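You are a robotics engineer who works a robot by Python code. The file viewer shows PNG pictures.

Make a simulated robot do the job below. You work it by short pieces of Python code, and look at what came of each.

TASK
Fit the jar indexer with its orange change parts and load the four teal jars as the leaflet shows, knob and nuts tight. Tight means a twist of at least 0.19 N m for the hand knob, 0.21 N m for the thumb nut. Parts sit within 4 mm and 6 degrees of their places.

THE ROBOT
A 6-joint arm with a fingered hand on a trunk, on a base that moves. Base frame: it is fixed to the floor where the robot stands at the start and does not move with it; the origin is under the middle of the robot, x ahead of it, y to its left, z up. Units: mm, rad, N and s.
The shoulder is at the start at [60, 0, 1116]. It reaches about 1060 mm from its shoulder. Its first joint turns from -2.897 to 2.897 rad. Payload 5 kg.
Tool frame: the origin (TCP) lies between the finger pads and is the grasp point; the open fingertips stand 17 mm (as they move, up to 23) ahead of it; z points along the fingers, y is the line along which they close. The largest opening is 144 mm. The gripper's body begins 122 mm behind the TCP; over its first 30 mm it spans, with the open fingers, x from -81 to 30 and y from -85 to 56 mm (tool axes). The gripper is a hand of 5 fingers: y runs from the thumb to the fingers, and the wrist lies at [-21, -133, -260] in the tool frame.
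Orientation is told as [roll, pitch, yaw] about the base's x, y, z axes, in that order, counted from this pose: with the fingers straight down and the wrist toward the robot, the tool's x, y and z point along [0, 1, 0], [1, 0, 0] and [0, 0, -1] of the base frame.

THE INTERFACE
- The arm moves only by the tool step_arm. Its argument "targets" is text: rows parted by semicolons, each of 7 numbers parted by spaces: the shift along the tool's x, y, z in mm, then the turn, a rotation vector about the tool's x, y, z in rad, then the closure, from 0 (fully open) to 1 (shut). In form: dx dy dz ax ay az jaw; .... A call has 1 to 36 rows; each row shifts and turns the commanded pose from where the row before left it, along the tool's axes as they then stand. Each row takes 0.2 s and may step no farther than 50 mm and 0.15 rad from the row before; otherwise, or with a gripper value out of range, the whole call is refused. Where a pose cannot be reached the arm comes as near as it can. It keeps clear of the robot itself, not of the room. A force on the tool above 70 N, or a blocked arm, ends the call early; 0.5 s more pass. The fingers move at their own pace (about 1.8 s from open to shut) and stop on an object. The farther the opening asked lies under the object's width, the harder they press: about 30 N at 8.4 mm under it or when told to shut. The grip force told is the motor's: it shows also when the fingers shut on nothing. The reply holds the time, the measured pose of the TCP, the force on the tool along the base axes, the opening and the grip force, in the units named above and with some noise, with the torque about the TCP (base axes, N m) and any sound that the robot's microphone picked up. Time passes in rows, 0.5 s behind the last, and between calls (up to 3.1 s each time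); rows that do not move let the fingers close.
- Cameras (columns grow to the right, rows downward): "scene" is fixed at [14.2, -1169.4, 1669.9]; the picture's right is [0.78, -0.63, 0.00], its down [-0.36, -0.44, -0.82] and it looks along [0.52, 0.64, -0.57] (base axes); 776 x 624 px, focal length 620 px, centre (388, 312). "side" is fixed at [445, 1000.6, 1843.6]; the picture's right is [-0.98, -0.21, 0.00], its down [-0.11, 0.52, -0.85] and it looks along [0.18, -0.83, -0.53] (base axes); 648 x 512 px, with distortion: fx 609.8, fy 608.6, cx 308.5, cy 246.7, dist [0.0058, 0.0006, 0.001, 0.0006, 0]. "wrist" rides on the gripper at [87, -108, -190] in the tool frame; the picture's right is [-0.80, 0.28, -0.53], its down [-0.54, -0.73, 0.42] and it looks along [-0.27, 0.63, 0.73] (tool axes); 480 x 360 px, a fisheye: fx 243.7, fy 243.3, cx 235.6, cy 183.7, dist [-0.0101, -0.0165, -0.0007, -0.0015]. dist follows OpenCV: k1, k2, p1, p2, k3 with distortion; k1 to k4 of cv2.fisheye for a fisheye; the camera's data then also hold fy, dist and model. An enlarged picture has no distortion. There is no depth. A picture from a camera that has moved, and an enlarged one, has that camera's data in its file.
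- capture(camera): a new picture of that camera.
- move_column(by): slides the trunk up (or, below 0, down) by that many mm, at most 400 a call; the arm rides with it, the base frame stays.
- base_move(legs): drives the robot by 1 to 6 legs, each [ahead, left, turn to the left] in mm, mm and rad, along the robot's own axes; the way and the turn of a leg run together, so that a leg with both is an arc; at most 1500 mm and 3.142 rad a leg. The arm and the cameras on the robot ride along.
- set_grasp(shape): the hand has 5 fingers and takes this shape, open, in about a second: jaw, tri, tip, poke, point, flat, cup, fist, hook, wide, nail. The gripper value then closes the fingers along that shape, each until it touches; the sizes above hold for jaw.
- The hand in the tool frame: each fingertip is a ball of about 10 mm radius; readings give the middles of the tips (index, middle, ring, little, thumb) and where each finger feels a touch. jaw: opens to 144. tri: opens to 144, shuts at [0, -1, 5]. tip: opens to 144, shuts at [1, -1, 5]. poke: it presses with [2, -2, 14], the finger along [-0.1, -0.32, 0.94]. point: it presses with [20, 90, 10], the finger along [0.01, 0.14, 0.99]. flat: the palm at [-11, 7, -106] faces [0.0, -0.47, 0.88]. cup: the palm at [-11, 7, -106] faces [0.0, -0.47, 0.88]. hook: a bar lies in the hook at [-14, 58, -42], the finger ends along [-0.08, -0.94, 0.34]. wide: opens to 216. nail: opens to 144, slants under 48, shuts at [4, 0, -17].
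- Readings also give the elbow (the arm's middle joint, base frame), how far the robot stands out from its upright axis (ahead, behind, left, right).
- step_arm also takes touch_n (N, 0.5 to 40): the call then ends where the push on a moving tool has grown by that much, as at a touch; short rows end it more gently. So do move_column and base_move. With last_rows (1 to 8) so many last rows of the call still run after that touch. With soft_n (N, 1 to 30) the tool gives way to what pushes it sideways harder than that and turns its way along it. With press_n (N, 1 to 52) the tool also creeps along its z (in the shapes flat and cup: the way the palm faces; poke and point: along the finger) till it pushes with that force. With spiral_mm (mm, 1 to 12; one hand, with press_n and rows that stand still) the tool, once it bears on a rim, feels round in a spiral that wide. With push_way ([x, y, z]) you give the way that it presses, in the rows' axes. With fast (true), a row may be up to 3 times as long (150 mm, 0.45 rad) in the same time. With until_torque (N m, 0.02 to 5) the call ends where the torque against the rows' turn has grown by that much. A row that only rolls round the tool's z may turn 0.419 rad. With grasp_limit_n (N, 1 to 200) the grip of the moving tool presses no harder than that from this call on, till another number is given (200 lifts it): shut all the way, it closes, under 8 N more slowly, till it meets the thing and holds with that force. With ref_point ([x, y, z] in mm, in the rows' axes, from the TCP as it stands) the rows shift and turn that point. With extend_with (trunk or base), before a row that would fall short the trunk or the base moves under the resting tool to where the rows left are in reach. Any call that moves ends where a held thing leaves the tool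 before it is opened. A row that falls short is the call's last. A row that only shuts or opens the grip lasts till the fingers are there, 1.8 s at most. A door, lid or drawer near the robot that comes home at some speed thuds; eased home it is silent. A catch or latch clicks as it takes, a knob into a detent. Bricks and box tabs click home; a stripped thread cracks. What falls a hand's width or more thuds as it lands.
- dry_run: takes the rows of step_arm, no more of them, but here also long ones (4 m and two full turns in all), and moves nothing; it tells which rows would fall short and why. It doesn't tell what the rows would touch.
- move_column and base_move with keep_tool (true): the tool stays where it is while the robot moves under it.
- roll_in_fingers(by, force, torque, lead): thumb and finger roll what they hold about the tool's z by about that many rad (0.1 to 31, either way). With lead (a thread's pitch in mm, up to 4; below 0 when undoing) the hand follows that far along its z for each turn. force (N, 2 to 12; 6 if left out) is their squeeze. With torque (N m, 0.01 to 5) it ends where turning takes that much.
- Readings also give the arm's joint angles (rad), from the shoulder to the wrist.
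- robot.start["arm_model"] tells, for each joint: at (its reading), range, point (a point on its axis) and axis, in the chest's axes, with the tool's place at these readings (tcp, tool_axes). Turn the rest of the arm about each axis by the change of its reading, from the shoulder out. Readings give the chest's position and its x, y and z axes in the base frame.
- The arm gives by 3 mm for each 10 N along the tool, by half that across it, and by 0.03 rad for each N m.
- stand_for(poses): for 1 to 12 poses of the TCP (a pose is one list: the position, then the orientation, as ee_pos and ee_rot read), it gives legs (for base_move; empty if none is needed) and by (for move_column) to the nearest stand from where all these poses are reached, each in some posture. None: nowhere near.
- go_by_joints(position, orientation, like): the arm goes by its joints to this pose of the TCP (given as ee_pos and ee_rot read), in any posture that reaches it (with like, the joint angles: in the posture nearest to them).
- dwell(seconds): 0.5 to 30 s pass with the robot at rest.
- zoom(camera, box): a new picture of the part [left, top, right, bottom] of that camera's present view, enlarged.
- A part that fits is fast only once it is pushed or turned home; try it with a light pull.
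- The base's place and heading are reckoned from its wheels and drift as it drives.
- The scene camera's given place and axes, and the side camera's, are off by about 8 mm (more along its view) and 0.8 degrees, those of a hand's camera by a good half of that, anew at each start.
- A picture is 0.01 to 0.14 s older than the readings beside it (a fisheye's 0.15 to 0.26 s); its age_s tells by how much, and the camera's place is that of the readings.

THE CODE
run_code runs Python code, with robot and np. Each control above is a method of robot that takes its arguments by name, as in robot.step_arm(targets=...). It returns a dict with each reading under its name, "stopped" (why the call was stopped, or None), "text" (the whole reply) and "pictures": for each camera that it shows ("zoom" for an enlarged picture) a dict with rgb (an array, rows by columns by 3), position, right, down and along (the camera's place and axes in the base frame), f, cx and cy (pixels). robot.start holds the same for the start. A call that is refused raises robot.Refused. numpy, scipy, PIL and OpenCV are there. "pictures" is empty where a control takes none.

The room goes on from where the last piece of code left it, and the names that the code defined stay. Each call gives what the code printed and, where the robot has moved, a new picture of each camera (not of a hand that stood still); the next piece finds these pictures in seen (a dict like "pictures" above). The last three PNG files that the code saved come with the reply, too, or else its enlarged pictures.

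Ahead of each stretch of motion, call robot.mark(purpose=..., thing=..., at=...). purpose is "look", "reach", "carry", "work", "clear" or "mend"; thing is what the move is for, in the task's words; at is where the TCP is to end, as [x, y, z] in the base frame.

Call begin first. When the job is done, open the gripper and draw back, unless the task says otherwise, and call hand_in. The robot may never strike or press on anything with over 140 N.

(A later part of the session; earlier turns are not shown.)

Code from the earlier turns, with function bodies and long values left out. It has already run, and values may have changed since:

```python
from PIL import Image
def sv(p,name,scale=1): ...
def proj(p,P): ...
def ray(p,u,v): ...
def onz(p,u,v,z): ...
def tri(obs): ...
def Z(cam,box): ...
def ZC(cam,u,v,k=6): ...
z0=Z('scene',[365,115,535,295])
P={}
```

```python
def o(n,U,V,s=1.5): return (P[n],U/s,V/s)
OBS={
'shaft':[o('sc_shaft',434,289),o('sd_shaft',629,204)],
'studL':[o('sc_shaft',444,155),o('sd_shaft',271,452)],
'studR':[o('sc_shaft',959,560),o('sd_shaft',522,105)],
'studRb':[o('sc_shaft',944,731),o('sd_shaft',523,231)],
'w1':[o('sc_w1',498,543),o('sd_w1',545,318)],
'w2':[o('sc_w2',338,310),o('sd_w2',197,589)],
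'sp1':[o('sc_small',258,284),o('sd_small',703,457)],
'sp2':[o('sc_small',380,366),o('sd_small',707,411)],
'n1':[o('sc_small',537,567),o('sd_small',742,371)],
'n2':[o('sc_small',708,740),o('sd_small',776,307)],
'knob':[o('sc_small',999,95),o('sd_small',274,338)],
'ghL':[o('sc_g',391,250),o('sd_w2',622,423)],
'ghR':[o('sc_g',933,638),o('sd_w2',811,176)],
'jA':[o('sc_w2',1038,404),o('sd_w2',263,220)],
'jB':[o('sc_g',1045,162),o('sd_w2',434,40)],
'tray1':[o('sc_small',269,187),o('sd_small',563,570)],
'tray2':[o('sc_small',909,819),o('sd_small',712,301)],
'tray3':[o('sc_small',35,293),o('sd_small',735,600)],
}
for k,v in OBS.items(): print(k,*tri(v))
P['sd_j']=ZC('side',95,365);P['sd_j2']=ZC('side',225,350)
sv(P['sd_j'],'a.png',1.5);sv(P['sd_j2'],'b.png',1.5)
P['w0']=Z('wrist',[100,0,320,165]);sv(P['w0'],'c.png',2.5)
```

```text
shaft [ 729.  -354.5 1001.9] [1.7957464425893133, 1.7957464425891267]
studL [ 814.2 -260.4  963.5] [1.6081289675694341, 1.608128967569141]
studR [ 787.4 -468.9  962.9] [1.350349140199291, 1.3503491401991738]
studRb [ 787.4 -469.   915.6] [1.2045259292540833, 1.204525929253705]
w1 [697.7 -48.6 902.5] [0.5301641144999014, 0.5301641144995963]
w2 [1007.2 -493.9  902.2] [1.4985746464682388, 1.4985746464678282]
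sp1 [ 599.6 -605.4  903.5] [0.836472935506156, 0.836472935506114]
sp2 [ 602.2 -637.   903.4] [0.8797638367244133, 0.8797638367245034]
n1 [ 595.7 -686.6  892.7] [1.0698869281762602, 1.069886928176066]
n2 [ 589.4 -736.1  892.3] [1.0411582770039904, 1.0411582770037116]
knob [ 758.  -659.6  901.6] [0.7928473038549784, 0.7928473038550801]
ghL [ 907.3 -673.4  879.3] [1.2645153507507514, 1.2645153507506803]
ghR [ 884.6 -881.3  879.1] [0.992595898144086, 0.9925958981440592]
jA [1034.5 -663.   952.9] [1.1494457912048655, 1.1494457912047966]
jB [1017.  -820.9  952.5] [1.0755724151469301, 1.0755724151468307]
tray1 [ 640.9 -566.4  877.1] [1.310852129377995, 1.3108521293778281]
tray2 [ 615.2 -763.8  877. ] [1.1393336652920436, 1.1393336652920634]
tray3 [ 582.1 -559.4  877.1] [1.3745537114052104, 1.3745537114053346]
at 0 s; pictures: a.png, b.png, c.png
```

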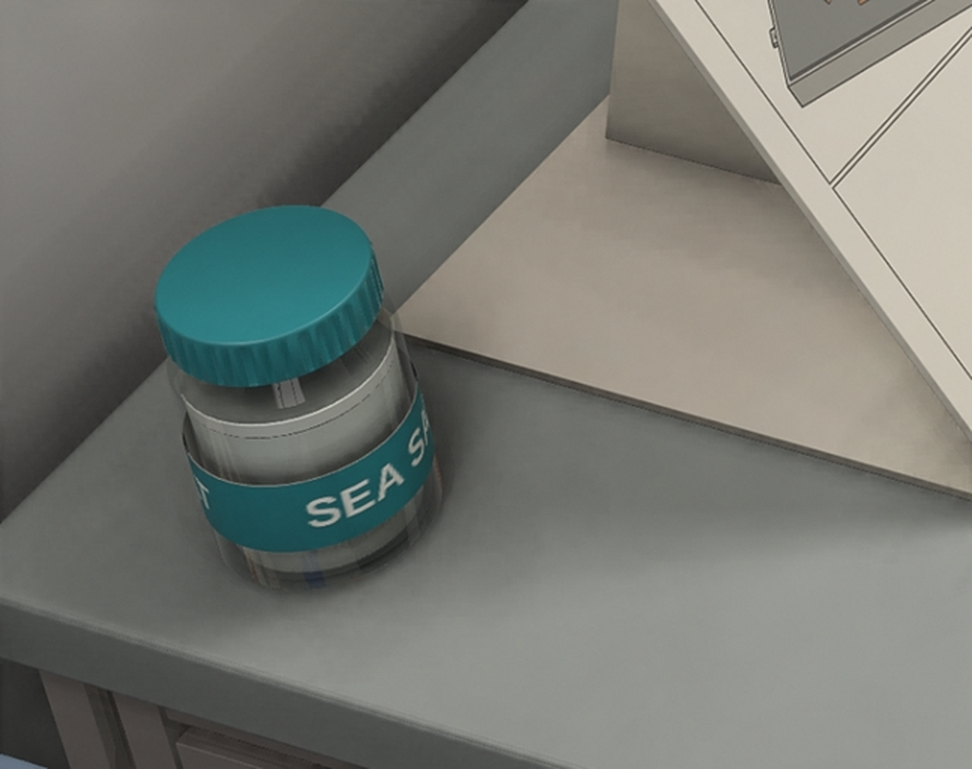

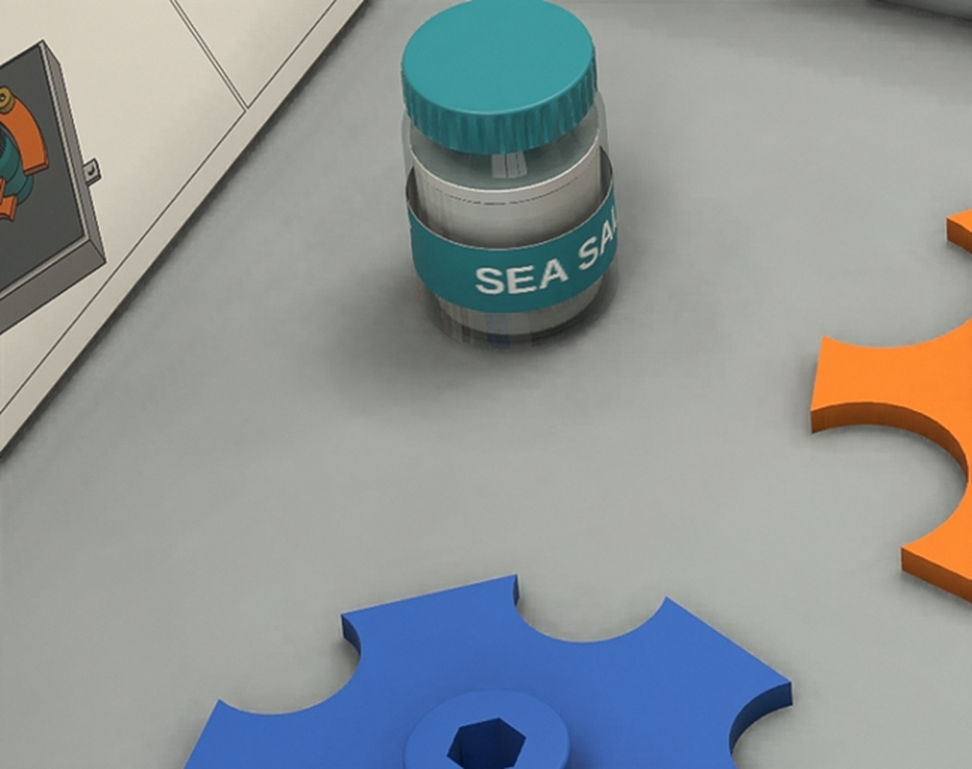

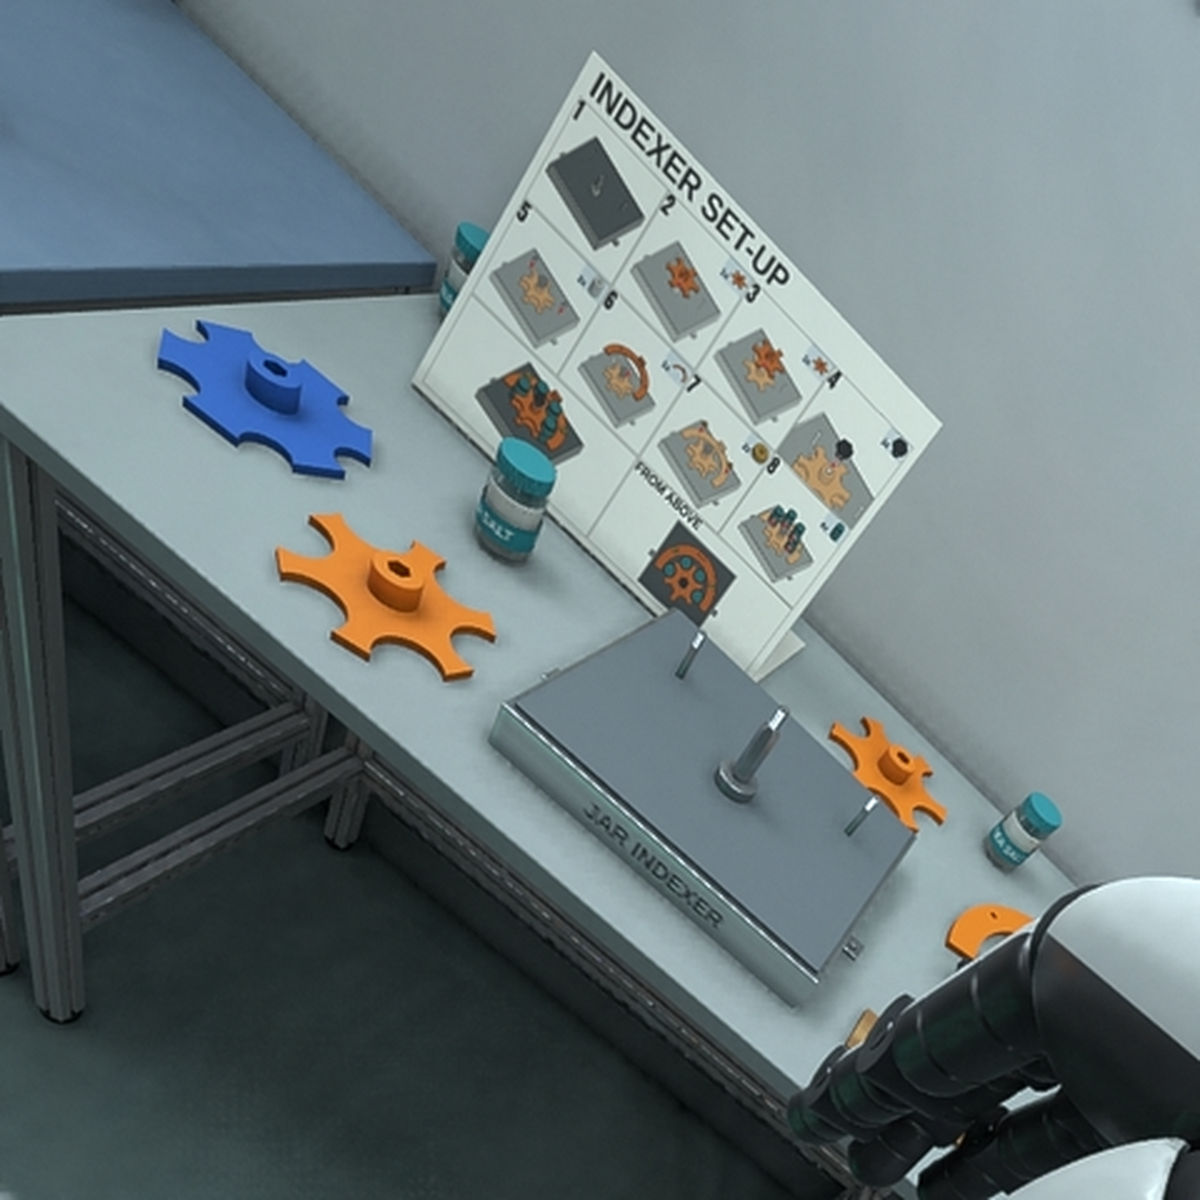

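```python
S0=robot.start['pictures']
OBS['jC']=[o('sc_w1',1016,198),o('sd_j2',498,55)]
print('jC',tri(OBS['jC']))
print('jD',onz(P['sd_j'],266/1.5,275/1.5,953), tri([o('sd_j',266,275),(P['w0'],476/2.5,237/2.5)]))
zs=Z('side',[65,180,245,385])
for n,a,b in [('TL',(274,24),(126,227)),('TR',(634,203),(382,13)),('BL',(114,367),(322,494)),('BR',(428,597),(524,250))]:
    print(n,tri([(z0,*a),(zs,*b)]))
for n,u,v in [('FL',228,241),('FR',532,598),('back',700,375),('back',545,262)]: print(n,onz(S0['scene'],u,v,871))
for n,u,v in [('FL',300,470),('FR',418,195),('BL',36,386),('BR',262,168)]: print(n,onz(S0['side'],u,v,871))
for n,u,v in [('b1',322,301),('b2',402,380),('b3',517,331),('b4',428,263)]: print(n,onz(S0['scene'],u,v,915.6))
P['sc_h']=Z('scene',[0,200,200,380]);P['sd_h']=Z('side',[510,60,648,200])
sv(P['sc_h'],'a.png',1.5);sv(P['sd_h'],'b.png',1.5)
print(robot.start['text'])
print([m for m in dir(robot) if not m.startswith('_')])
```

```text
jC (array([868.2, -57.7, 954.3]), [1.5718436374114515, 1.5718436374113935])
jD [1150.8  141.1  953. ] (array([1152.3,  139.2,  950.3]), [0.5906644113040863, 0.5906644113043839])
TL (array([1132.7,   85.5, 1136.7]), [4.436858440148623, 4.436858440148671])
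TR (array([1078.2, -331. , 1134.5]), [2.787275869804712, 2.7872758698048634])
BL (array([986. , 105.1, 881.1]), [1.3083113407341604, 1.3083113407334102])
BR (array([ 936.1, -305.7,  873.8]), [7.171704035869186, 7.1717040358690145])
FL [622.4 271.1 871. ]
FR [ 465.  -925.4  871. ]
back [1086.7 -829.6  871. ]
back [1202.8 -347.9  871. ]
FL [617.8 268.3 871. ]
FR [ 467.4 -920.6  871. ]
BL [1233.   175.2  871. ]
BR [ 1056.  -1021.8   871. ]
b1 [ 619.  -194.5  915.6]
b2 [ 585.1 -508.   915.6]
b3 [ 867.3 -540.   915.6]
b4 [ 912.4 -217.9  915.6]
time_s: 0.0
ee_pos: [103.4, -444.2, 1196.1]
ee_rot: [0.0, -0.001, 0.001]
ft_force: [0.3, -0.6, -0.2]
wrist_torque: [0.03, 0.0, 0.05]
finger_gap: 143.8
gripper_force: 0.2
shape: jaw
fingertips: [[8.2, 81.1, 5.3], [-16.1, 82.2, 6.5], [-38.9, 83.5, -0.6], [-60.5, 80.2, -25.6], [-0.1, -82.4, 3.9]]
joint angles: [1.759, 0.061, 0.0, 1.628, 0.005, 1.936, -2.421]
elbow: [50.0, -61.9, 1467.9]
trunk travel left (down, up): [-525.0, 65.0]
robot x, y, heading: [3.5, -2.2, -0.004]
stands out: [319.0, 319.0, 319.0, 533.0]
chest position: [-0.5, -0.6, 1114.8]
chest axes: [[1.0, 0.0, 0.0005], [0.0, 1.0, 0.0008], [-0.0005, -0.0008, 1.0]]
['Refused', 'start']
at 0 s; pictures: a.png, b.png
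```

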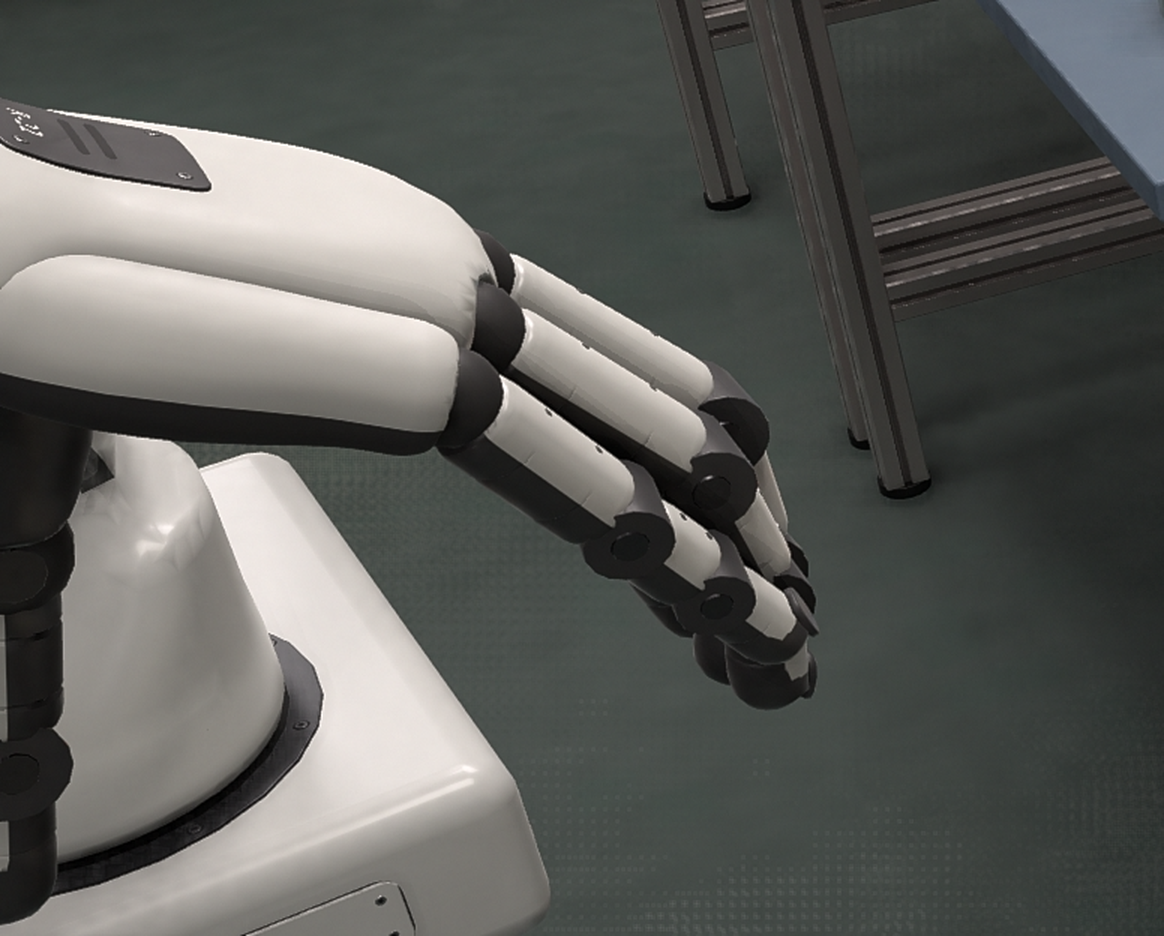

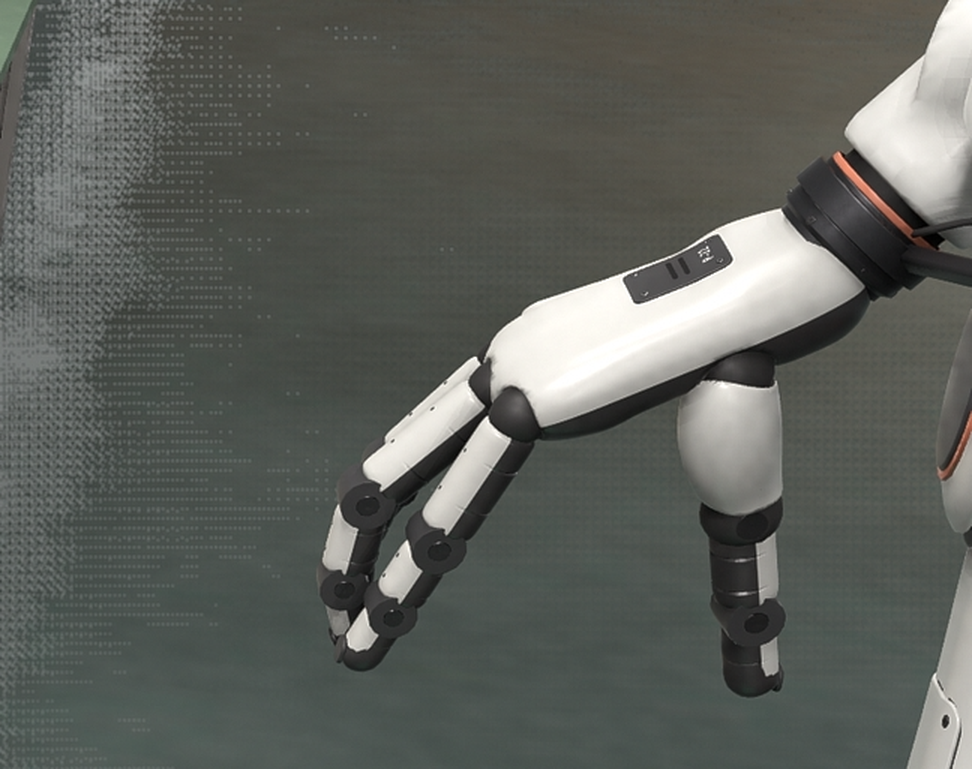

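```python
for i in range(4):
    r=robot.capture(camera='wrist')
    print({k:v for k,v in r.items() if k not in('pictures','text')}, r['pictures']['wrist']['position'],r['pictures']['wrist']['along'].tolist())
poses=[[698,-49,895,0,0,0],[1007,-494,895,0,0,0],[729,-354,1040,0,0,0],[729,-354,950,0,0,0],[758,-660,895,0,0,0],[600,-605,895,0,0,0],[589,-736,890,0,0,0],[955,-785,890,0,0,0],[1034,-663,945,0,0,0],[1017,-821,945,0,0,0],[868,-58,945,0,0,0]]
print(robot.stand_for(poses=poses)['text'])
print(robot.stand_for(poses=[[1152,140,945,0,0,-0.5]])['text'])
```

```text
{'stopped': None, 'taken': ''} [  -4.2 -357.7 1386.1] [0.6256, -0.2657, -0.7335]
{'stopped': None, 'taken': ''} [  -4.2 -357.7 1386.1] [0.6256, -0.2657, -0.7335]
{'stopped': None, 'taken': ''} [  -4.2 -357.7 1386.1] [0.6256, -0.2657, -0.7335]
{'stopped': None, 'taken': ''} [  -4.2 -357.7 1386.1] [0.6256, -0.2657, -0.7335]
legs: [[525.0, -450.0, 0.0]]
by: -200.0
legs: [[600.0, -150.0, 0.0]]
by: -200.0
at 0 s; pictures: scene, wrist, side
```

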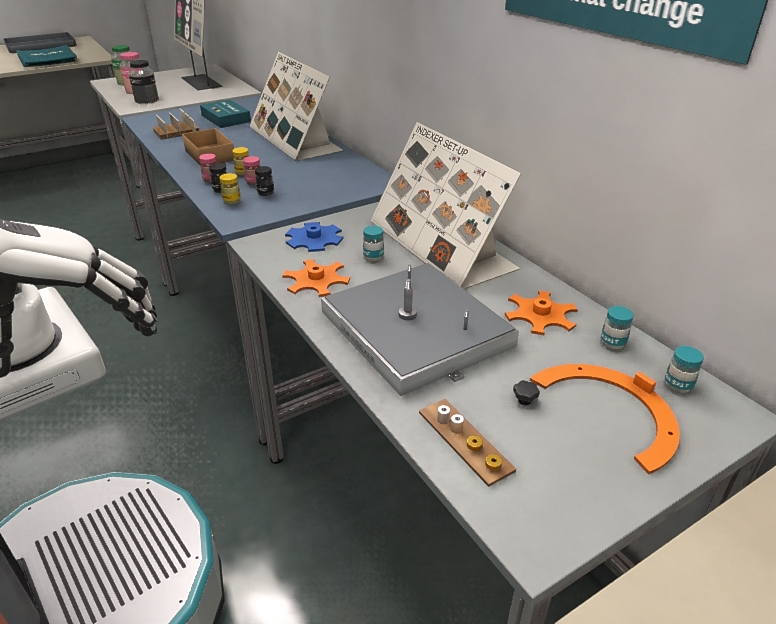

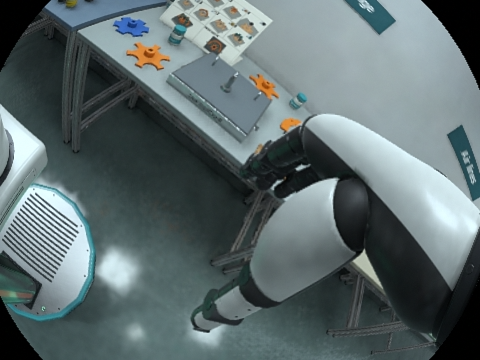

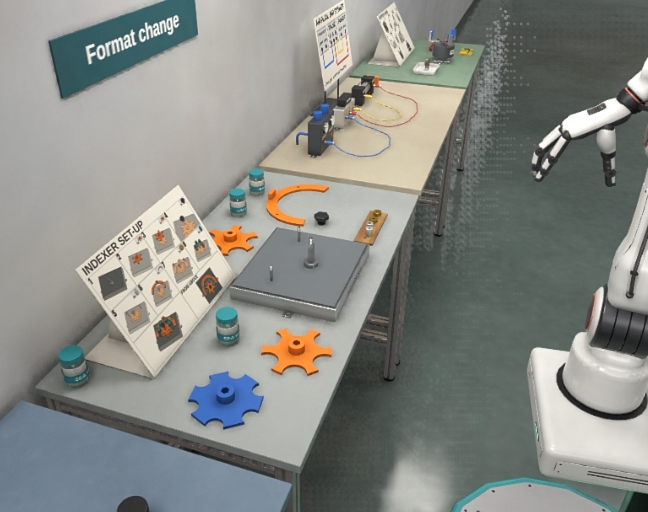

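```python
from scipy.spatial.transform import Rotation as Rot
from scipy.optimize import least_squares
AM=robot.start['arm_model']
q_at=np.array(AM['at']);RNG=np.array(AM['range']);PT=np.array(AM['point']);AX=np.array(AM['axis'])
T0=np.array(AM['tcp']);R0t=np.array(AM['tool_axes']).T
RB=np.array([[0,1,0],[1,0,0],[0,0,-1.]]).T
def Rof(rpy): return Rot.from_euler('xyz',rpy).as_matrix()@RB
def rpyof(R): return Rot.from_matrix(R@RB.T).as_euler('xyz')
def rv(a):
    th=np.linalg.norm(a)
    if th<1e-12: return np.eye(3)
    k=a/th;K=np.array([[0,-k[2],k[1]],[k[2],0,-k[0]],[-k[1],k[0],0]])
    return np.eye(3)+np.sin(th)*K+(1-np.cos(th))*K@K
def fk(q,full=False):
    R=np.eye(3);t=np.zeros(3);pts=[];axs=[]
    for i in range(7):
        pts.append(R@PT[i]+t);axs.append(R@AX[i])
        if i==2: continue
        Ri=rv(AX[i]/np.linalg.norm(AX[i])*(q[i]-q_at[i]))
        t=t+R@(PT[i]-Ri@PT[i]);R=R@Ri
    if full: return R@T0+t,R@R0t,np.array(pts),np.array(axs)
    return R@T0+t,R@R0t
IDX=[0,1,3,4,5,6]
def ik(p,R,q0,it=60):
    q=np.array(q0,float)
    for _ in range(it):
        pp,RR,pts,axs=fk(q,True)
        e=np.r_[p-pp,300*Rot.from_matrix(R@RR.T).as_rotvec()]
        if np.linalg.norm(e)<0.05: break
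        J=np.array([np.r_[np.cross(axs[i],pp-pts[i]),300*axs[i]] for i in IDX]).T
        d=np.linalg.solve(J.T@J+25*np.eye(6),J.T@e)
        d*=min(1,0.3/np.abs(d).max())
        q[IDX]+=d;q=np.clip(q,RNG[:,0],RNG[:,1])
    pp,RR,pts,axs=fk(q,True)
    J=np.array([np.r_[np.cross(axs[i],pp-pts[i]),300*axs[i]] for i in IDX]).T
    return q,np.linalg.norm(np.r_[p-pp,300*Rot.from_matrix(R@RR.T).as_rotvec()]),np.linalg.svd(J)[1][-1]
def tochest(p,R,st):
    Rz=rv(np.array([0,0,st[2]]));return Rz.T@(np.array(p,float)-np.array([st[0],st[1],st[3]])),Rz.T@R
np.set_printoptions(precision=2,suppress=True,linewidth=160)
q=q_at.copy()
# walk to front
for a in np.linspace(0,1,20):
    ang=-1.45*(1-a);p=np.array([60+600*np.cos(ang)*(0.75+0.25*a),600*np.sin(ang)*(0.75+0.25*a),80-200*a])
    q,e,s=ik(p,Rof([0,0,0]),q)
    print(p,q,round(e,1),round(s))
qf=q.copy()
for dz in [-280,-200,-100,0,100]:
    q=qf.copy();out=[]
    for x in range(400,1100,50):
        q,e,s=ik(np.array([x,0,dz]),Rof([0,0,0]),q);out.append((x,round(e),round(s)))
    print(dz,out)
```

```text
[ 114.23 -446.72   80.  ] [ 1.74  0.07  0.    1.62  0.02  1.92 -2.4 ] 0.0 115
[ 149.67 -449.03   69.47] [ 1.66  0.06  0.    1.65  0.07  1.83 -2.31] 0.0 118
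[ 185.78 -448.49   58.95] [ 1.59  0.06  0.    1.68  0.12  1.74 -2.22] 0.0 120
[ 222.31 -445.01   48.42] [ 1.51  0.05  0.    1.72  0.16  1.65 -2.14] 0.0 122
[ 259.03 -438.53   37.89] [ 1.43  0.05  0.    1.75  0.21  1.56 -2.06] 0.0 123
[ 295.69 -428.99   27.37] [ 1.35  0.05  0.    1.78  0.25  1.47 -1.97] 0.0 124
[ 332.03 -416.39   16.84] [ 1.27  0.04  0.    1.8   0.28  1.38 -1.89] 0.0 124
[ 367.79 -400.7     6.32] [ 1.18  0.04  0.    1.83  0.32  1.29 -1.81] 0.0 124
[ 402.71 -381.94   -4.21] [ 1.09  0.04  0.    1.86  0.35  1.2  -1.72] 0.0 122
[ 436.54 -360.16  -14.74] [ 1.01  0.04  0.    1.88  0.37  1.11 -1.64] 0.0 118
[ 469.01 -335.4   -25.26] [ 0.92  0.05  0.    1.91  0.39  1.03 -1.55] 0.0 111
[ 499.86 -307.77  -35.79] [ 0.82  0.05  0.    1.93  0.41  0.94 -1.45] 0.0 103
[ 528.84 -277.36  -46.32] [ 0.73  0.06  0.    1.94  0.42  0.85 -1.35] 0.0 94
[ 555.7  -244.3   -56.84] [ 0.64  0.07  0.    1.96  0.42  0.77 -1.24] 0.0 86
[ 580.21 -208.73  -67.37] [ 0.54  0.08  0.    1.97  0.41  0.69 -1.13] 0.0 77
[ 602.14 -170.84  -77.89] [ 0.44  0.1   0.    1.98  0.38  0.61 -0.99] 0.0 69
[ 621.28 -130.8   -88.42] [ 0.34  0.12  0.    1.99  0.33  0.54 -0.84] 0.0 62
[637.42 -88.82 -98.95] [ 0.25  0.14  0.    1.99  0.26  0.47 -0.67] 0.0 55
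[ 650.38  -45.14 -109.47] [ 0.15  0.16  0.    1.99  0.15  0.42 -0.46] 0.0 49
[ 660.   -0. -120.] [ 0.05  0.19  0.    1.98 -0.    0.38 -0.22] 0.0 45
-280 [(400, 246, 19), (450, 92, 33), (500, 0, 31), (550, 0, 25), (600, 0, 17), (650, 0, 8), (700, 0, 4), (750, 4, 16), (800, 19, 30), (850, 15, 45), (900, 34, 64), (950, 73, 36), (1000, 118, 20), (1050, 140, 20)]
-200 [(400, 200, 17), (450, 75, 8), (500, 0, 7), (550, 0, 8), (600, 0, 12), (650, 0, 19), (700, 0, 27), (750, 0, 38), (800, 0, 50), (850, 0, 65), (900, 0, 74), (950, 0, 32), (1000, 41, 19), (1050, 88, 19)]
-100 [(400, 74, 41), (450, 0, 40), (500, 0, 40), (550, 0, 42), (600, 0, 45), (650, 0, 50), (700, 0, 57), (750, 0, 66), (800, 0, 77), (850, 0, 86), (900, 0, 64), (950, 5, 3), (1000, 52, 14), (1050, 98, 14)]
0 [(400, 0, 59), (450, 0, 63), (500, 0, 66), (550, 0, 69), (600, 0, 73), (650, 0, 79), (700, 0, 85), (750, 0, 94), (800, 0, 90), (850, 0, 73), (900, 0, 39), (950, 32, 18), (1000, 75, 18), (1050, 120, 19)]
100 [(400, 0, 71), (450, 0, 79), (500, 0, 86), (550, 0, 92), (600, 0, 98), (650, 0, 104), (700, 0, 101), (750, 0, 89), (800, 0, 72), (850, 0, 43), (900, 25, 16), (950, 66, 16), (1000, 107, 16), (1050, 149, 16)]
at 0 s; pictures: none, as the robot has not moved
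```

```python
a=Z('scene',[0,260,330,624]);b=Z('side',[330,230,648,512])
P['sc_body']=a;P['sd_body']=b
sv(a,'a.png',1.5);sv(b,'b.png',1.5)
```

```text
at 0 s; pictures: a.png, b.png
```

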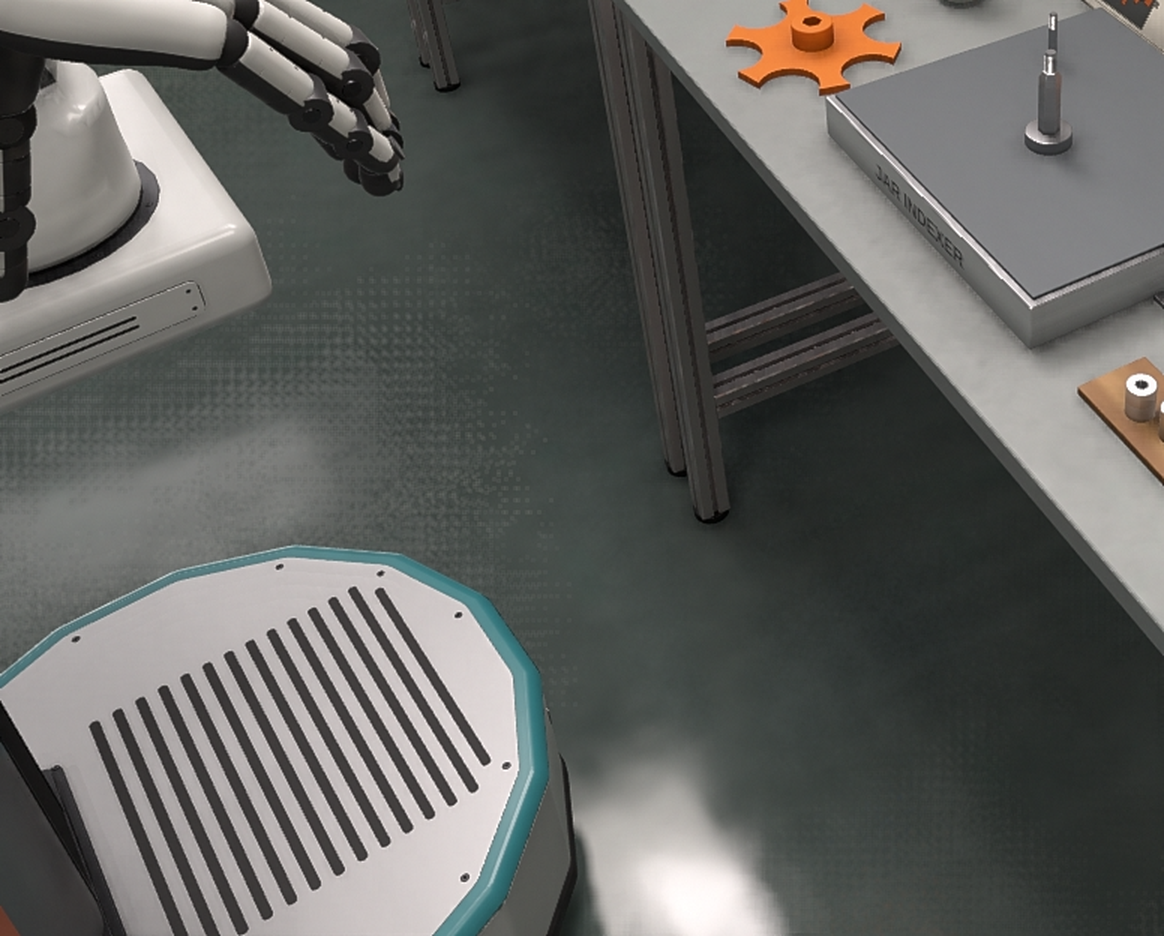

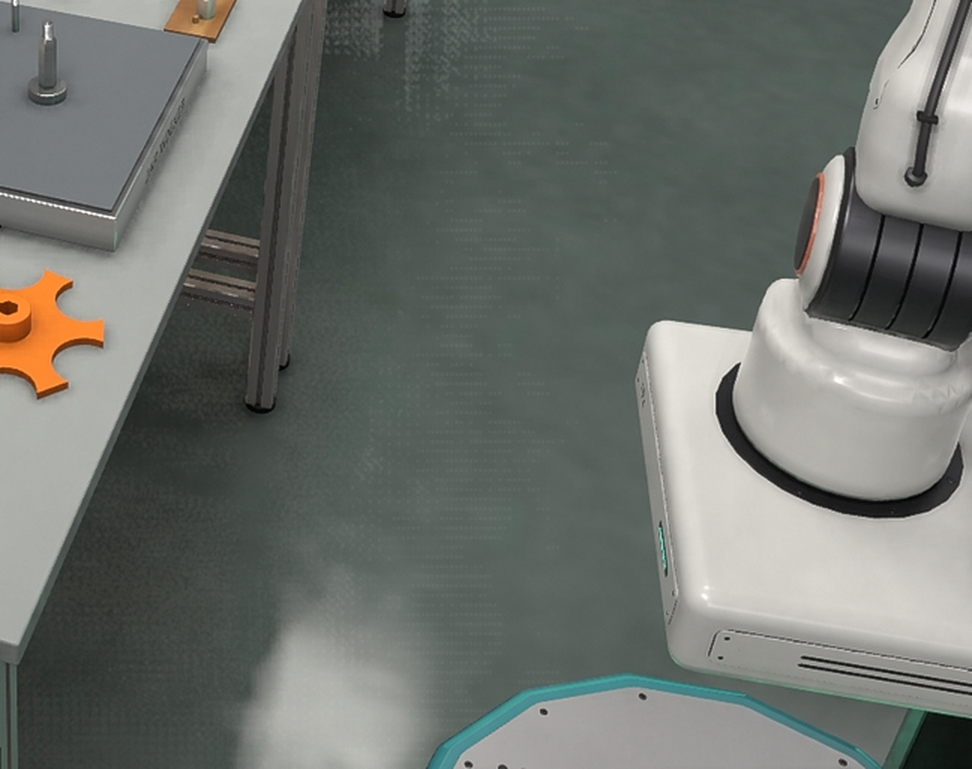

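```python
print('carriage FR',tri([o('sc_body',245,228),o('sd_body',655,325)]))
print('carriage FL',tri([o('sc_body',135,72),o('sd_body',688,600)]))
print('legs',onz(P['sc_body'],712/1.5,515/1.5,0),onz(P['sd_body'],260/1.5,405/1.5,0))
pts={'w1':([698,-49,892],0),'w2':([1007,-494,892],0),'w2up':([1007,-494,1040],0),'shaft':([729,-354,950],0),'shaftup':([729,-354,1050],0),'knob':([758,-660,893],0),'sp':([600,-605,893],0),'n2':([589,-736,888],0),'guide':([955,-785,893],-0.108),'guideup':([955,-785,1040],-0.108),'guidepl':([857,-371,965],-0.128),'jA':([1034,-663,945],-0.2),'jB':([1017,-821,945],-0.35),'jBup':([1017,-821,1090],-0.35),'sL':([814,-260,960],0),'sR':([787,-469,960],0)}
def best(p,yaw,st,seeds=None):
    pc,Rc=tochest(p,Rof([0,0,yaw]),st)
    q=qf.copy();q,e,s=ik(np.array([700,0,0.]),Rof([0,0,0]),q)
    q[0]-=np.arctan2(pc[1],pc[0]-60)
    return ik(pc,Rc,q,120)
for st in [(150,-450,-0.128,915),(200,-480,-0.128,915),(230,-480,-0.128,930),(230,-480,-0.128,960)]:
    print(st)
    for k,(p,y) in pts.items():
        q,e,s=best(p,y,st);print('  ',k,q,round(e),round(s))
```

```text
carriage FR (array([171.73, -92.83, 941.62]), [2.0924226173922738, 2.0924226173923706])
carriage FL (array([173.06, 185.78, 941.57]), [5.44084950880838, 5.440849508808484])
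legs [657.82 243.87  -0.  ] [ 506.81 -915.4     0.  ]
(150, -450, -0.128, 915)
   w1 [-0.96  0.24  0.    1.66 -0.89  1.02  0.87] 0 101
   w2 [-0.04  0.68  0.    1.01 -0.17  0.94 -0.37] 0 72
   w2up [-0.04  0.91  0.    0.25 -0.42  1.59 -0.56] 1 4
   shaft [-0.34 -0.15  0.    1.96 -0.41  0.82  0.1 ] 0 83
   shaftup [-0.34 -0.16  0.    1.73 -0.45  1.1  -0.04] 0 105
   knob [ 0.37  0.1   0.    1.84  0.27  0.79 -1.  ] 0 88
   sp [ 0.46 -0.37  0.    2.29  0.3   0.84 -1.12] 0 79
   n2 [ 0.76 -0.12  0.    2.09  0.41  0.99 -1.52] 0 104
   guide [ 0.37  0.82  0.    0.79 -0.01  1.11 -0.79] 0 55
   guideup [ 0.38  0.81  0.    0.48 -0.17  1.46 -0.8 ] 29 28
   guidepl [-0.29  0.2   0.    1.54 -0.48  0.92  0.16] 0 99
   jA [ 0.16  1.2   0.    0.03 -0.41  1.57 -0.54] 45 18
   jB [ 0.34  0.95  0.    0.48 -0.25  1.23 -0.45] 40 28
   jBup [ 0.34  0.79  0.    0.48 -0.29  1.37 -0.46] 93 27
   sL [-0.48  0.15  0.    1.61 -0.54  0.92  0.26] 0 99
   sR [-0.05 -0.01  0.    1.8  -0.15  0.83 -0.33] 0 89
(200, -480, -0.128, 915)
   w1 [-1.07  0.22  0.    1.69 -0.95  1.08  0.97] 0 104
   w2 [-0.08  0.51  0.    1.29 -0.17  0.82 -0.28] 0 91
   w2up [-0.08  0.54  0.    0.88 -0.32  1.27 -0.41] 0 62
   shaft [-0.45 -0.26  0.    2.07 -0.51  0.86  0.25] 0 83
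   shaftup [-0.45 -0.27  0.    1.83 -0.54  1.14  0.08] 0 102
   knob [ 0.36 -0.06  0.    2.01  0.29  0.76 -1.  ] 0 82
   sp [ 0.47 -0.56  0.    2.43  0.26  0.91 -1.11] 0 73
   n2 [ 0.82 -0.28  0.    2.24  0.4   1.05 -1.58] 0 101
   guide [ 0.37  0.58  0.    1.17  0.08  0.94 -0.8 ] 0 82
   guideup [ 0.37  0.65  0.    0.7  -0.15  1.41 -0.81] 0 47
   guidepl [-0.36  0.07  0.    1.69 -0.55  0.92  0.27] 0 98
   jA [ 0.13  0.67  0.    0.9  -0.24  1.08 -0.37] 0 64
   jB [ 0.33  0.86  0.    0.58 -0.27  1.24 -0.47] 0 37
   jBup [ 0.33  0.75  0.    0.48 -0.33  1.45 -0.5 ] 51 27
   sL [-0.58  0.05  0.    1.72 -0.62  0.94  0.39] 0 99
   sR [-0.12 -0.15  0.    1.94 -0.2   0.82 -0.23] 0 83
(230, -480, -0.128, 930)
   w1 [-1.12  0.19  0.    1.77 -0.97  1.07  1.05] 0 106
   w2 [-0.08  0.42  0.    1.45 -0.14  0.73 -0.27] 0 89
   w2up [-0.08  0.41  0.    1.11 -0.28  1.15 -0.37] 0 78
   shaft [-0.48 -0.34  0.    2.17 -0.54  0.84  0.3 ] 0 78
   shaftup [-0.48 -0.35  0.    1.93 -0.56  1.12  0.13] 0 96
   knob [ 0.4  -0.12  0.    2.11  0.34  0.74 -1.07] 0 79
   sp [ 0.54 -0.63  0.    2.51  0.29  0.95 -1.21] 0 71
   n2 [ 0.89 -0.32  0.    2.31  0.42  1.07 -1.69] 0 101
   guide [ 0.39  0.5   0.    1.33  0.14  0.86 -0.84] 0 89
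   guideup [ 0.39  0.51  0.    0.96 -0.08  1.28 -0.83] 0 68
   guidepl [-0.38 -0.    0.    1.81 -0.56  0.87  0.33] 0 93
   jA [ 0.15  0.56  0.    1.12 -0.19  0.96 -0.35] 0 80
   jB [ 0.35  0.7   0.    0.89 -0.19  1.06 -0.45] 0 63
   jBup [ 0.35  0.75  0.    0.48 -0.34  1.48 -0.54] 25 27
   sL [-0.61 -0.01  0.    1.84 -0.65  0.9   0.46] 0 95
   sR [-0.12 -0.23  0.    2.05 -0.19  0.79 -0.22] 0 77
(230, -480, -0.128, 960)
   w1 [-1.12  0.21  0.    1.81 -0.99  1.01  1.13] 0 104
   w2 [-0.08  0.44  0.    1.49 -0.11  0.65 -0.25] 0 81
   w2up [-0.08  0.4   0.    1.2  -0.24  1.05 -0.35] 0 85
   shaft [-0.48 -0.32  0.    2.23 -0.54  0.75  0.37] 0 72
   shaftup [-0.48 -0.36  0.    2.01 -0.55  1.04  0.18] 0 91
   knob [ 0.4  -0.09  0.    2.16  0.42  0.67 -1.12] 0 72
   sp [ 0.54 -0.61  0.    2.57  0.37  0.86 -1.25] 1 67
   n2 [ 0.89 -0.28  0.    2.36  0.49  0.99 -1.73] 0 98
   guide [ 0.39  0.52  0.    1.37  0.19  0.79 -0.86] 0 87
   guideup [ 0.39  0.49  0.    1.06 -0.03  1.18 -0.82] 0 76
   guidepl [-0.38  0.01  0.    1.87 -0.57  0.79  0.39] 0 86
   jA [ 0.15  0.56  0.    1.19 -0.16  0.87 -0.34] 0 84
   jB [ 0.35  0.7   0.    0.97 -0.15  0.97 -0.43] 0 69
   jBup [ 0.35  1.04  0.    0.03 -0.45  1.74 -0.64] 21 18
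   sL [-0.61  0.    0.    1.89 -0.66  0.82  0.53] 0 89
   sR [-0.12 -0.22  0.    2.11 -0.17  0.7  -0.2 ] 0 70
at 0 s; pictures: none, as the robot has not moved
```

```python
C1s=[(385,477),(486,460),(680,479),(754,515),(811,616),(786,671),(633,761),(525,780),(315,757),(239,717),(197,609),(232,555)]
C1d=[(363,218),(459,186),(667,192),(758,231),(861,354),(859,431),(743,562),(640,600),(414,591),(317,547),(227,411),(239,336)]
C2s=[(299,204),(412,221),(601,311),(653,374),(641,502),(571,550),(355,583),(230,561),(41,459),(0,399),(26,273),(97,230)]
for n,C in [('sc_w1',C1s),('sd_w1',C1d),('sc_w2',C2s)]:
    X=np.array([onz(P[n],u/1.5,v/1.5,879.3) for u,v in C]);c=X.mean(0)
    a=np.degrees(np.arctan2(*(X-c)[:,[1,0]].T));print(n,c,np.linalg.norm(X-c,axis=1),a,'arm ang',np.degrees(np.angle(np.exp(6j*np.radians((a[::2]+a[1::2])/2+180*(abs(a[::2]-a[1::2])>180))).mean()))/6)
def crop(p,U0,V0,U1,V1,k,s=1.5):
    im=Image.fromarray(p['rgb']);return im.resize((int((U1-U0)/s*k),int((V1-V0)/s*k)),Image.BICUBIC,box=(U0/s,V0/s,U1/s,V1/s))
def hcat(ims,name):
    W=sum(i.width for i in ims);H=max(i.height for i in ims);o_=Image.new('RGB',(W,H));x=0
    for i in ims:o_.paste(i,(x,0));x+=i.width
    o_.save(name)
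hcat([crop(P['sc_shaft'],330,260,540,670,4.5),crop(P['sd_shaft'],530,180,730,500,5.5)],'a.png')
for n,C,z in [('sc_w1',[(464,544),(489,526),(521,526),(532,541),(508,558),(474,560)],902.5),('sd_w1',[(546,294),(577,307),(576,331),(543,343),(511,329),(514,305)],902.5)]:
    X=np.array([onz(P[n],u/1.5,v/1.5,z) for u,v in C]);c=X.mean(0);print(c,np.linalg.norm(X-c,axis=1),np.degrees(np.arctan2(*(X-c)[:,[1,0]].T)))
def width(n,U0,U1,V,X,s=1.5):
    p=P[n];return np.linalg.norm(ray(p,U0/s,V/s)-ray(p,U1/s,V/s))*np.linalg.norm(np.array(X)-p['position'])
print('hub',width('sd_w1',469,621,320,[698,-49,902]),'spacer',width('sc_small',204,313,285,[600,-605,903]),'bore',width('sc_small',234,283,285,[600,-605,903]),'nut',width('sc_small',465,610,567,[596,-687,892]),'bore',width('sc_small',513,562,567,[596,-687,892]),'knob',width('sc_small',879,1120,100,[758,-660,900]),'stud',width('sc_shaft',934,969,650,[787,-469,940]),'thread',width('sc_shaft',413,456,320,[729,-354,995]),'shaft',width('sc_shaft',391,470,450,[729,-354,960]),'cap',width('sd_j2',402,596,60,[868,-58,953]),'jar',width('sd_j2',407,617,200,[868,-58,915]),'ghole',width('sc_g',916,950,638,[885,-881,879]))
```

```text
sc_w1 [699.66 -46.74 879.3 ] [84.75 84.96 84.76 83.87 83.89 84.16 85.25 85.03 84.47 84.25 84.2  84.36] [  79.79   59.84   20.46   -0.05  -40.28  -60.09 -100.45 -120.02 -159.46 -179.88  139.58  119.46] arm ang 9.90809013788838
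sd_w1 [697.55 -49.44 879.3 ] [83.02 83.15 83.09 82.6  83.08 82.91 83.18 83.32 82.64 82.9  82.84 82.93] [ -40.54  -60.52 -100.38 -120.8  -160.2   179.3   139.31  119.27   79.7    59.27   19.49   -0.67] arm ang 9.43463024047771
sc_w2 [1010.3  -492.81  879.3 ] [84.51 84.68 84.02 83.43 83.59 83.47 84.47 84.17 83.29 82.95 84.1  84.4 ] [  44.01   24.17  -15.89  -35.99  -76.45  -96.76 -135.95 -156.09  163.92  145.44  103.74   83.28] arm ang -26.047495485325232
[698.61 -48.04 902.5 ] [ 9.16  9.38 10.31  9.15  8.93 10.83] [ 146.07   71.49   19.32  -34.27 -106.19 -160.09]
[697.33 -48.19 902.5 ] [9.38 9.37 9.57 9.58 9.52 9.45] [ -79.37 -140.6   160.7   100.71   38.29  -20.5 ]
hub 39.15755547766072 spacer 21.427010407287174 bore 9.632673071820953 nut 27.11130755357547 bore 9.162362143204616 knob 48.4817656799848 stud 7.8690189842031515 thread 9.833403410498432 shaft 18.34759970313002 cap 49.94567919557878 jar 54.81894913430265 ghole 9.057696418072254
at 0 s; pictures: a.png
```

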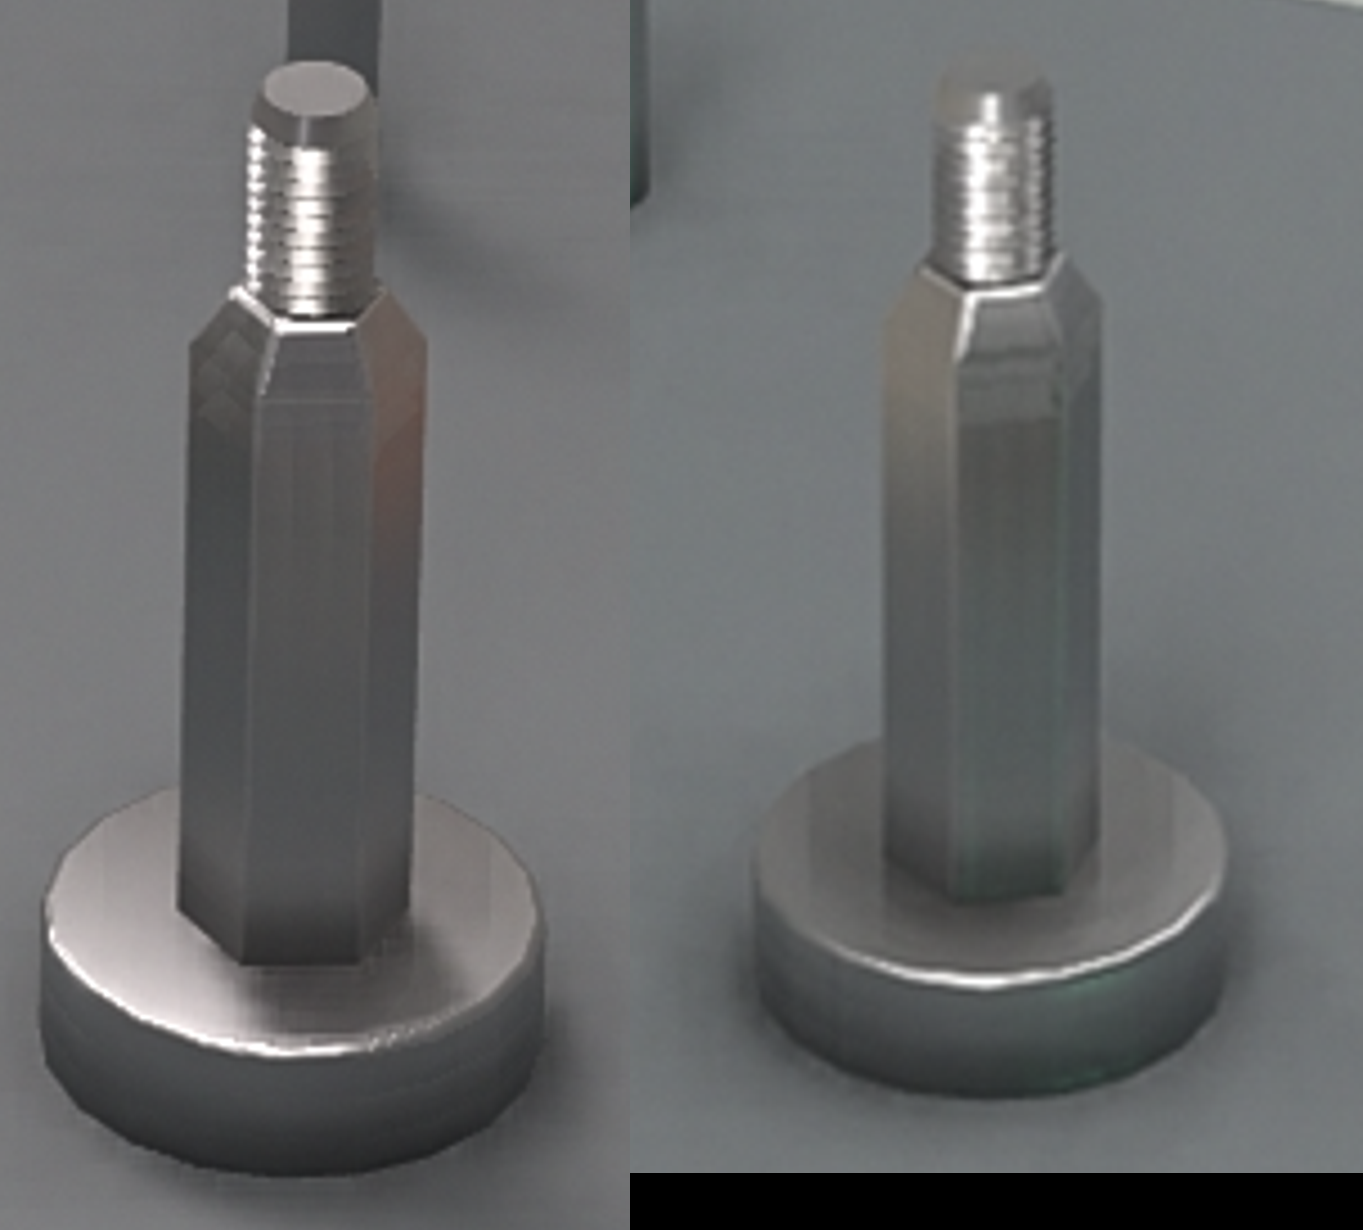

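```python
ST={}
LOG=[]
def upd(r,show=True):
    global ST
    if 'ee_pos' in r:
        ST=r;LOG.append({k:v for k,v in r.items() if k!='pictures'})
    if show:
        print('\n'.join(l for l in r['text'].split('\n') if not l.startswith(('elbow','stands out','chest axes','trunk travel','robot x'))))
    return r
def cur(): return np.array(ST['ee_pos'],float),Rof(ST['ee_rot'])
upd(robot.start,False)
robot.mark(purpose='reach',thing='first orange star wheel',at=[1007,-494,900])
r=upd(robot.base_move(legs=[[220,-480,0]]));print(r['robot x, y, heading'],r['stands out'])
r=upd(robot.set_grasp(shape='tri'))
```

```text
time_s: 3.1
ee_pos: [326.8, -924.1, 1197.0]
ee_rot: [0.002, -0.001, -0.001]
ft_force: [0.1, -0.4, -0.3]
wrist_torque: [-0.06, 0.0, 0.0]
finger_gap: 143.8
gripper_force: 0.1
shape: jaw
fingertips: [[8.2, 81.1, 5.3], [-16.1, 82.2, 6.5], [-38.9, 83.5, -0.6], [-60.5, 80.2, -25.6], [-0.1, -82.4, 3.9]]
joint angles: [1.761, 0.061, 0.0, 1.628, 0.003, 1.937, -2.423]
chest position: [222.9, -481.0, 1116.0]
[226.8, -480.2, -0.005] [319.0, 319.0, 319.0, 532.0]
time_s: 4.0
ee_pos: [326.7, -924.8, 1195.2]
ee_rot: [0.002, -0.003, -0.001]
ft_force: [-0.7, -0.6, 0.3]
wrist_torque: [-0.01, -0.02, -0.04]
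finger_gap: 142.3
gripper_force: 0.0
shape: tri
fingertips: [[11.6, 81.6, 4.7], [-13.9, 82.2, 6.2], [-35.9, -9.6, -75.8], [-51.5, -12.0, -81.0], [-0.1, -82.4, 3.9]]
joint angles: [1.761, 0.061, 0.0, 1.628, 0.005, 1.936, -2.421]
chest position: [223.0, -481.5, 1116.0]
at 4 s; pictures: scene, wrist, side
```

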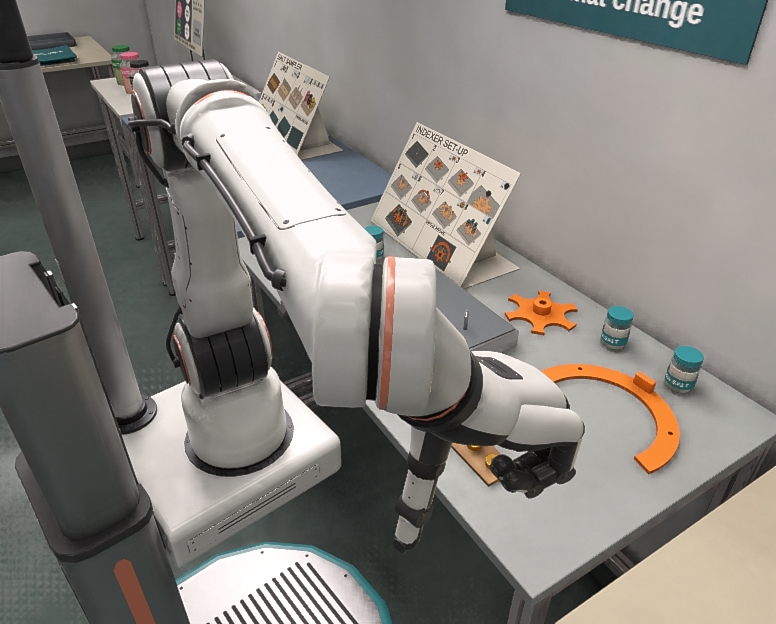

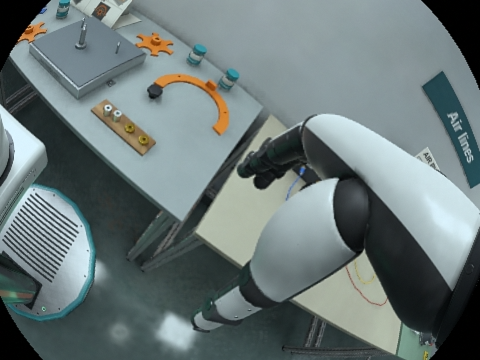

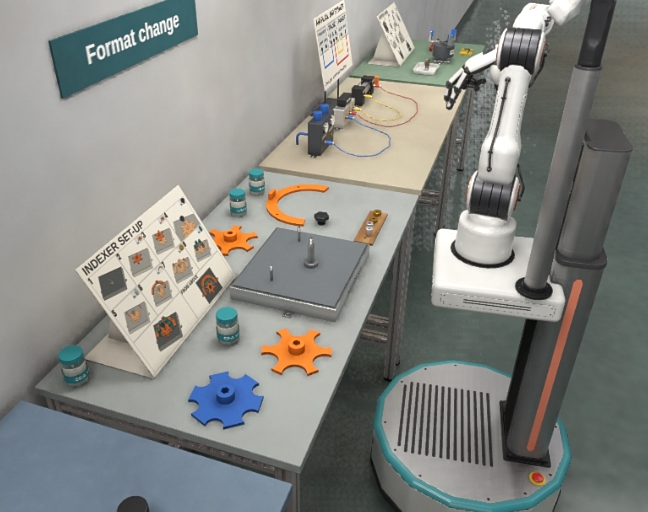

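```python
POSE={}
POSE['w0']=(np.array(robot.start['ee_pos']),Rof(robot.start['ee_rot']),0)
def WZ(name,box,stand=1):
    p=Z('wrist',box);P[name]=p;POSE[name]=(*cur(),stand);return p
sv(WZ('w1',[50,0,260,165]),'a.png',2.5)
P['sc_h1']=ZC('scene',450,500,5);sv(P['sc_h1'],'b.png',1.5)
P['sd_h1']=ZC('side',465,90,6);sv(P['sd_h1'],'c.png',1.5)
print({k:v for k,v in P['w1'].items() if k!='rgb'})
w=seen['wrist'];p,R=cur();print(R.T@(w['position']-p),R.T@w['right'],R.T@w['along'])
w=S0['wrist'];p,R,_=POSE['w0'];print(R.T@(w['position']-p),R.T@w['right'],R.T@w['along'])
```

```text
{'position': array([ 218.1, -838.9, 1385.9]), 'right': array([ 0.28, -0.8 ,  0.53]), 'down': array([-0.73, -0.54, -0.42]), 'along': array([ 0.63, -0.27, -0.73]), 'f': 211.2, 'cx': 452.8, 'cy': 452.8, 'age_s': 0.179}
[  86.17 -108.11 -190.85] [-0.8   0.28 -0.53] [-0.27  0.62  0.73]
[  86.61 -107.32 -190.11] [-0.8   0.29 -0.53] [-0.27  0.62  0.73]
at 4 s; pictures: a.png, b.png, c.png
```

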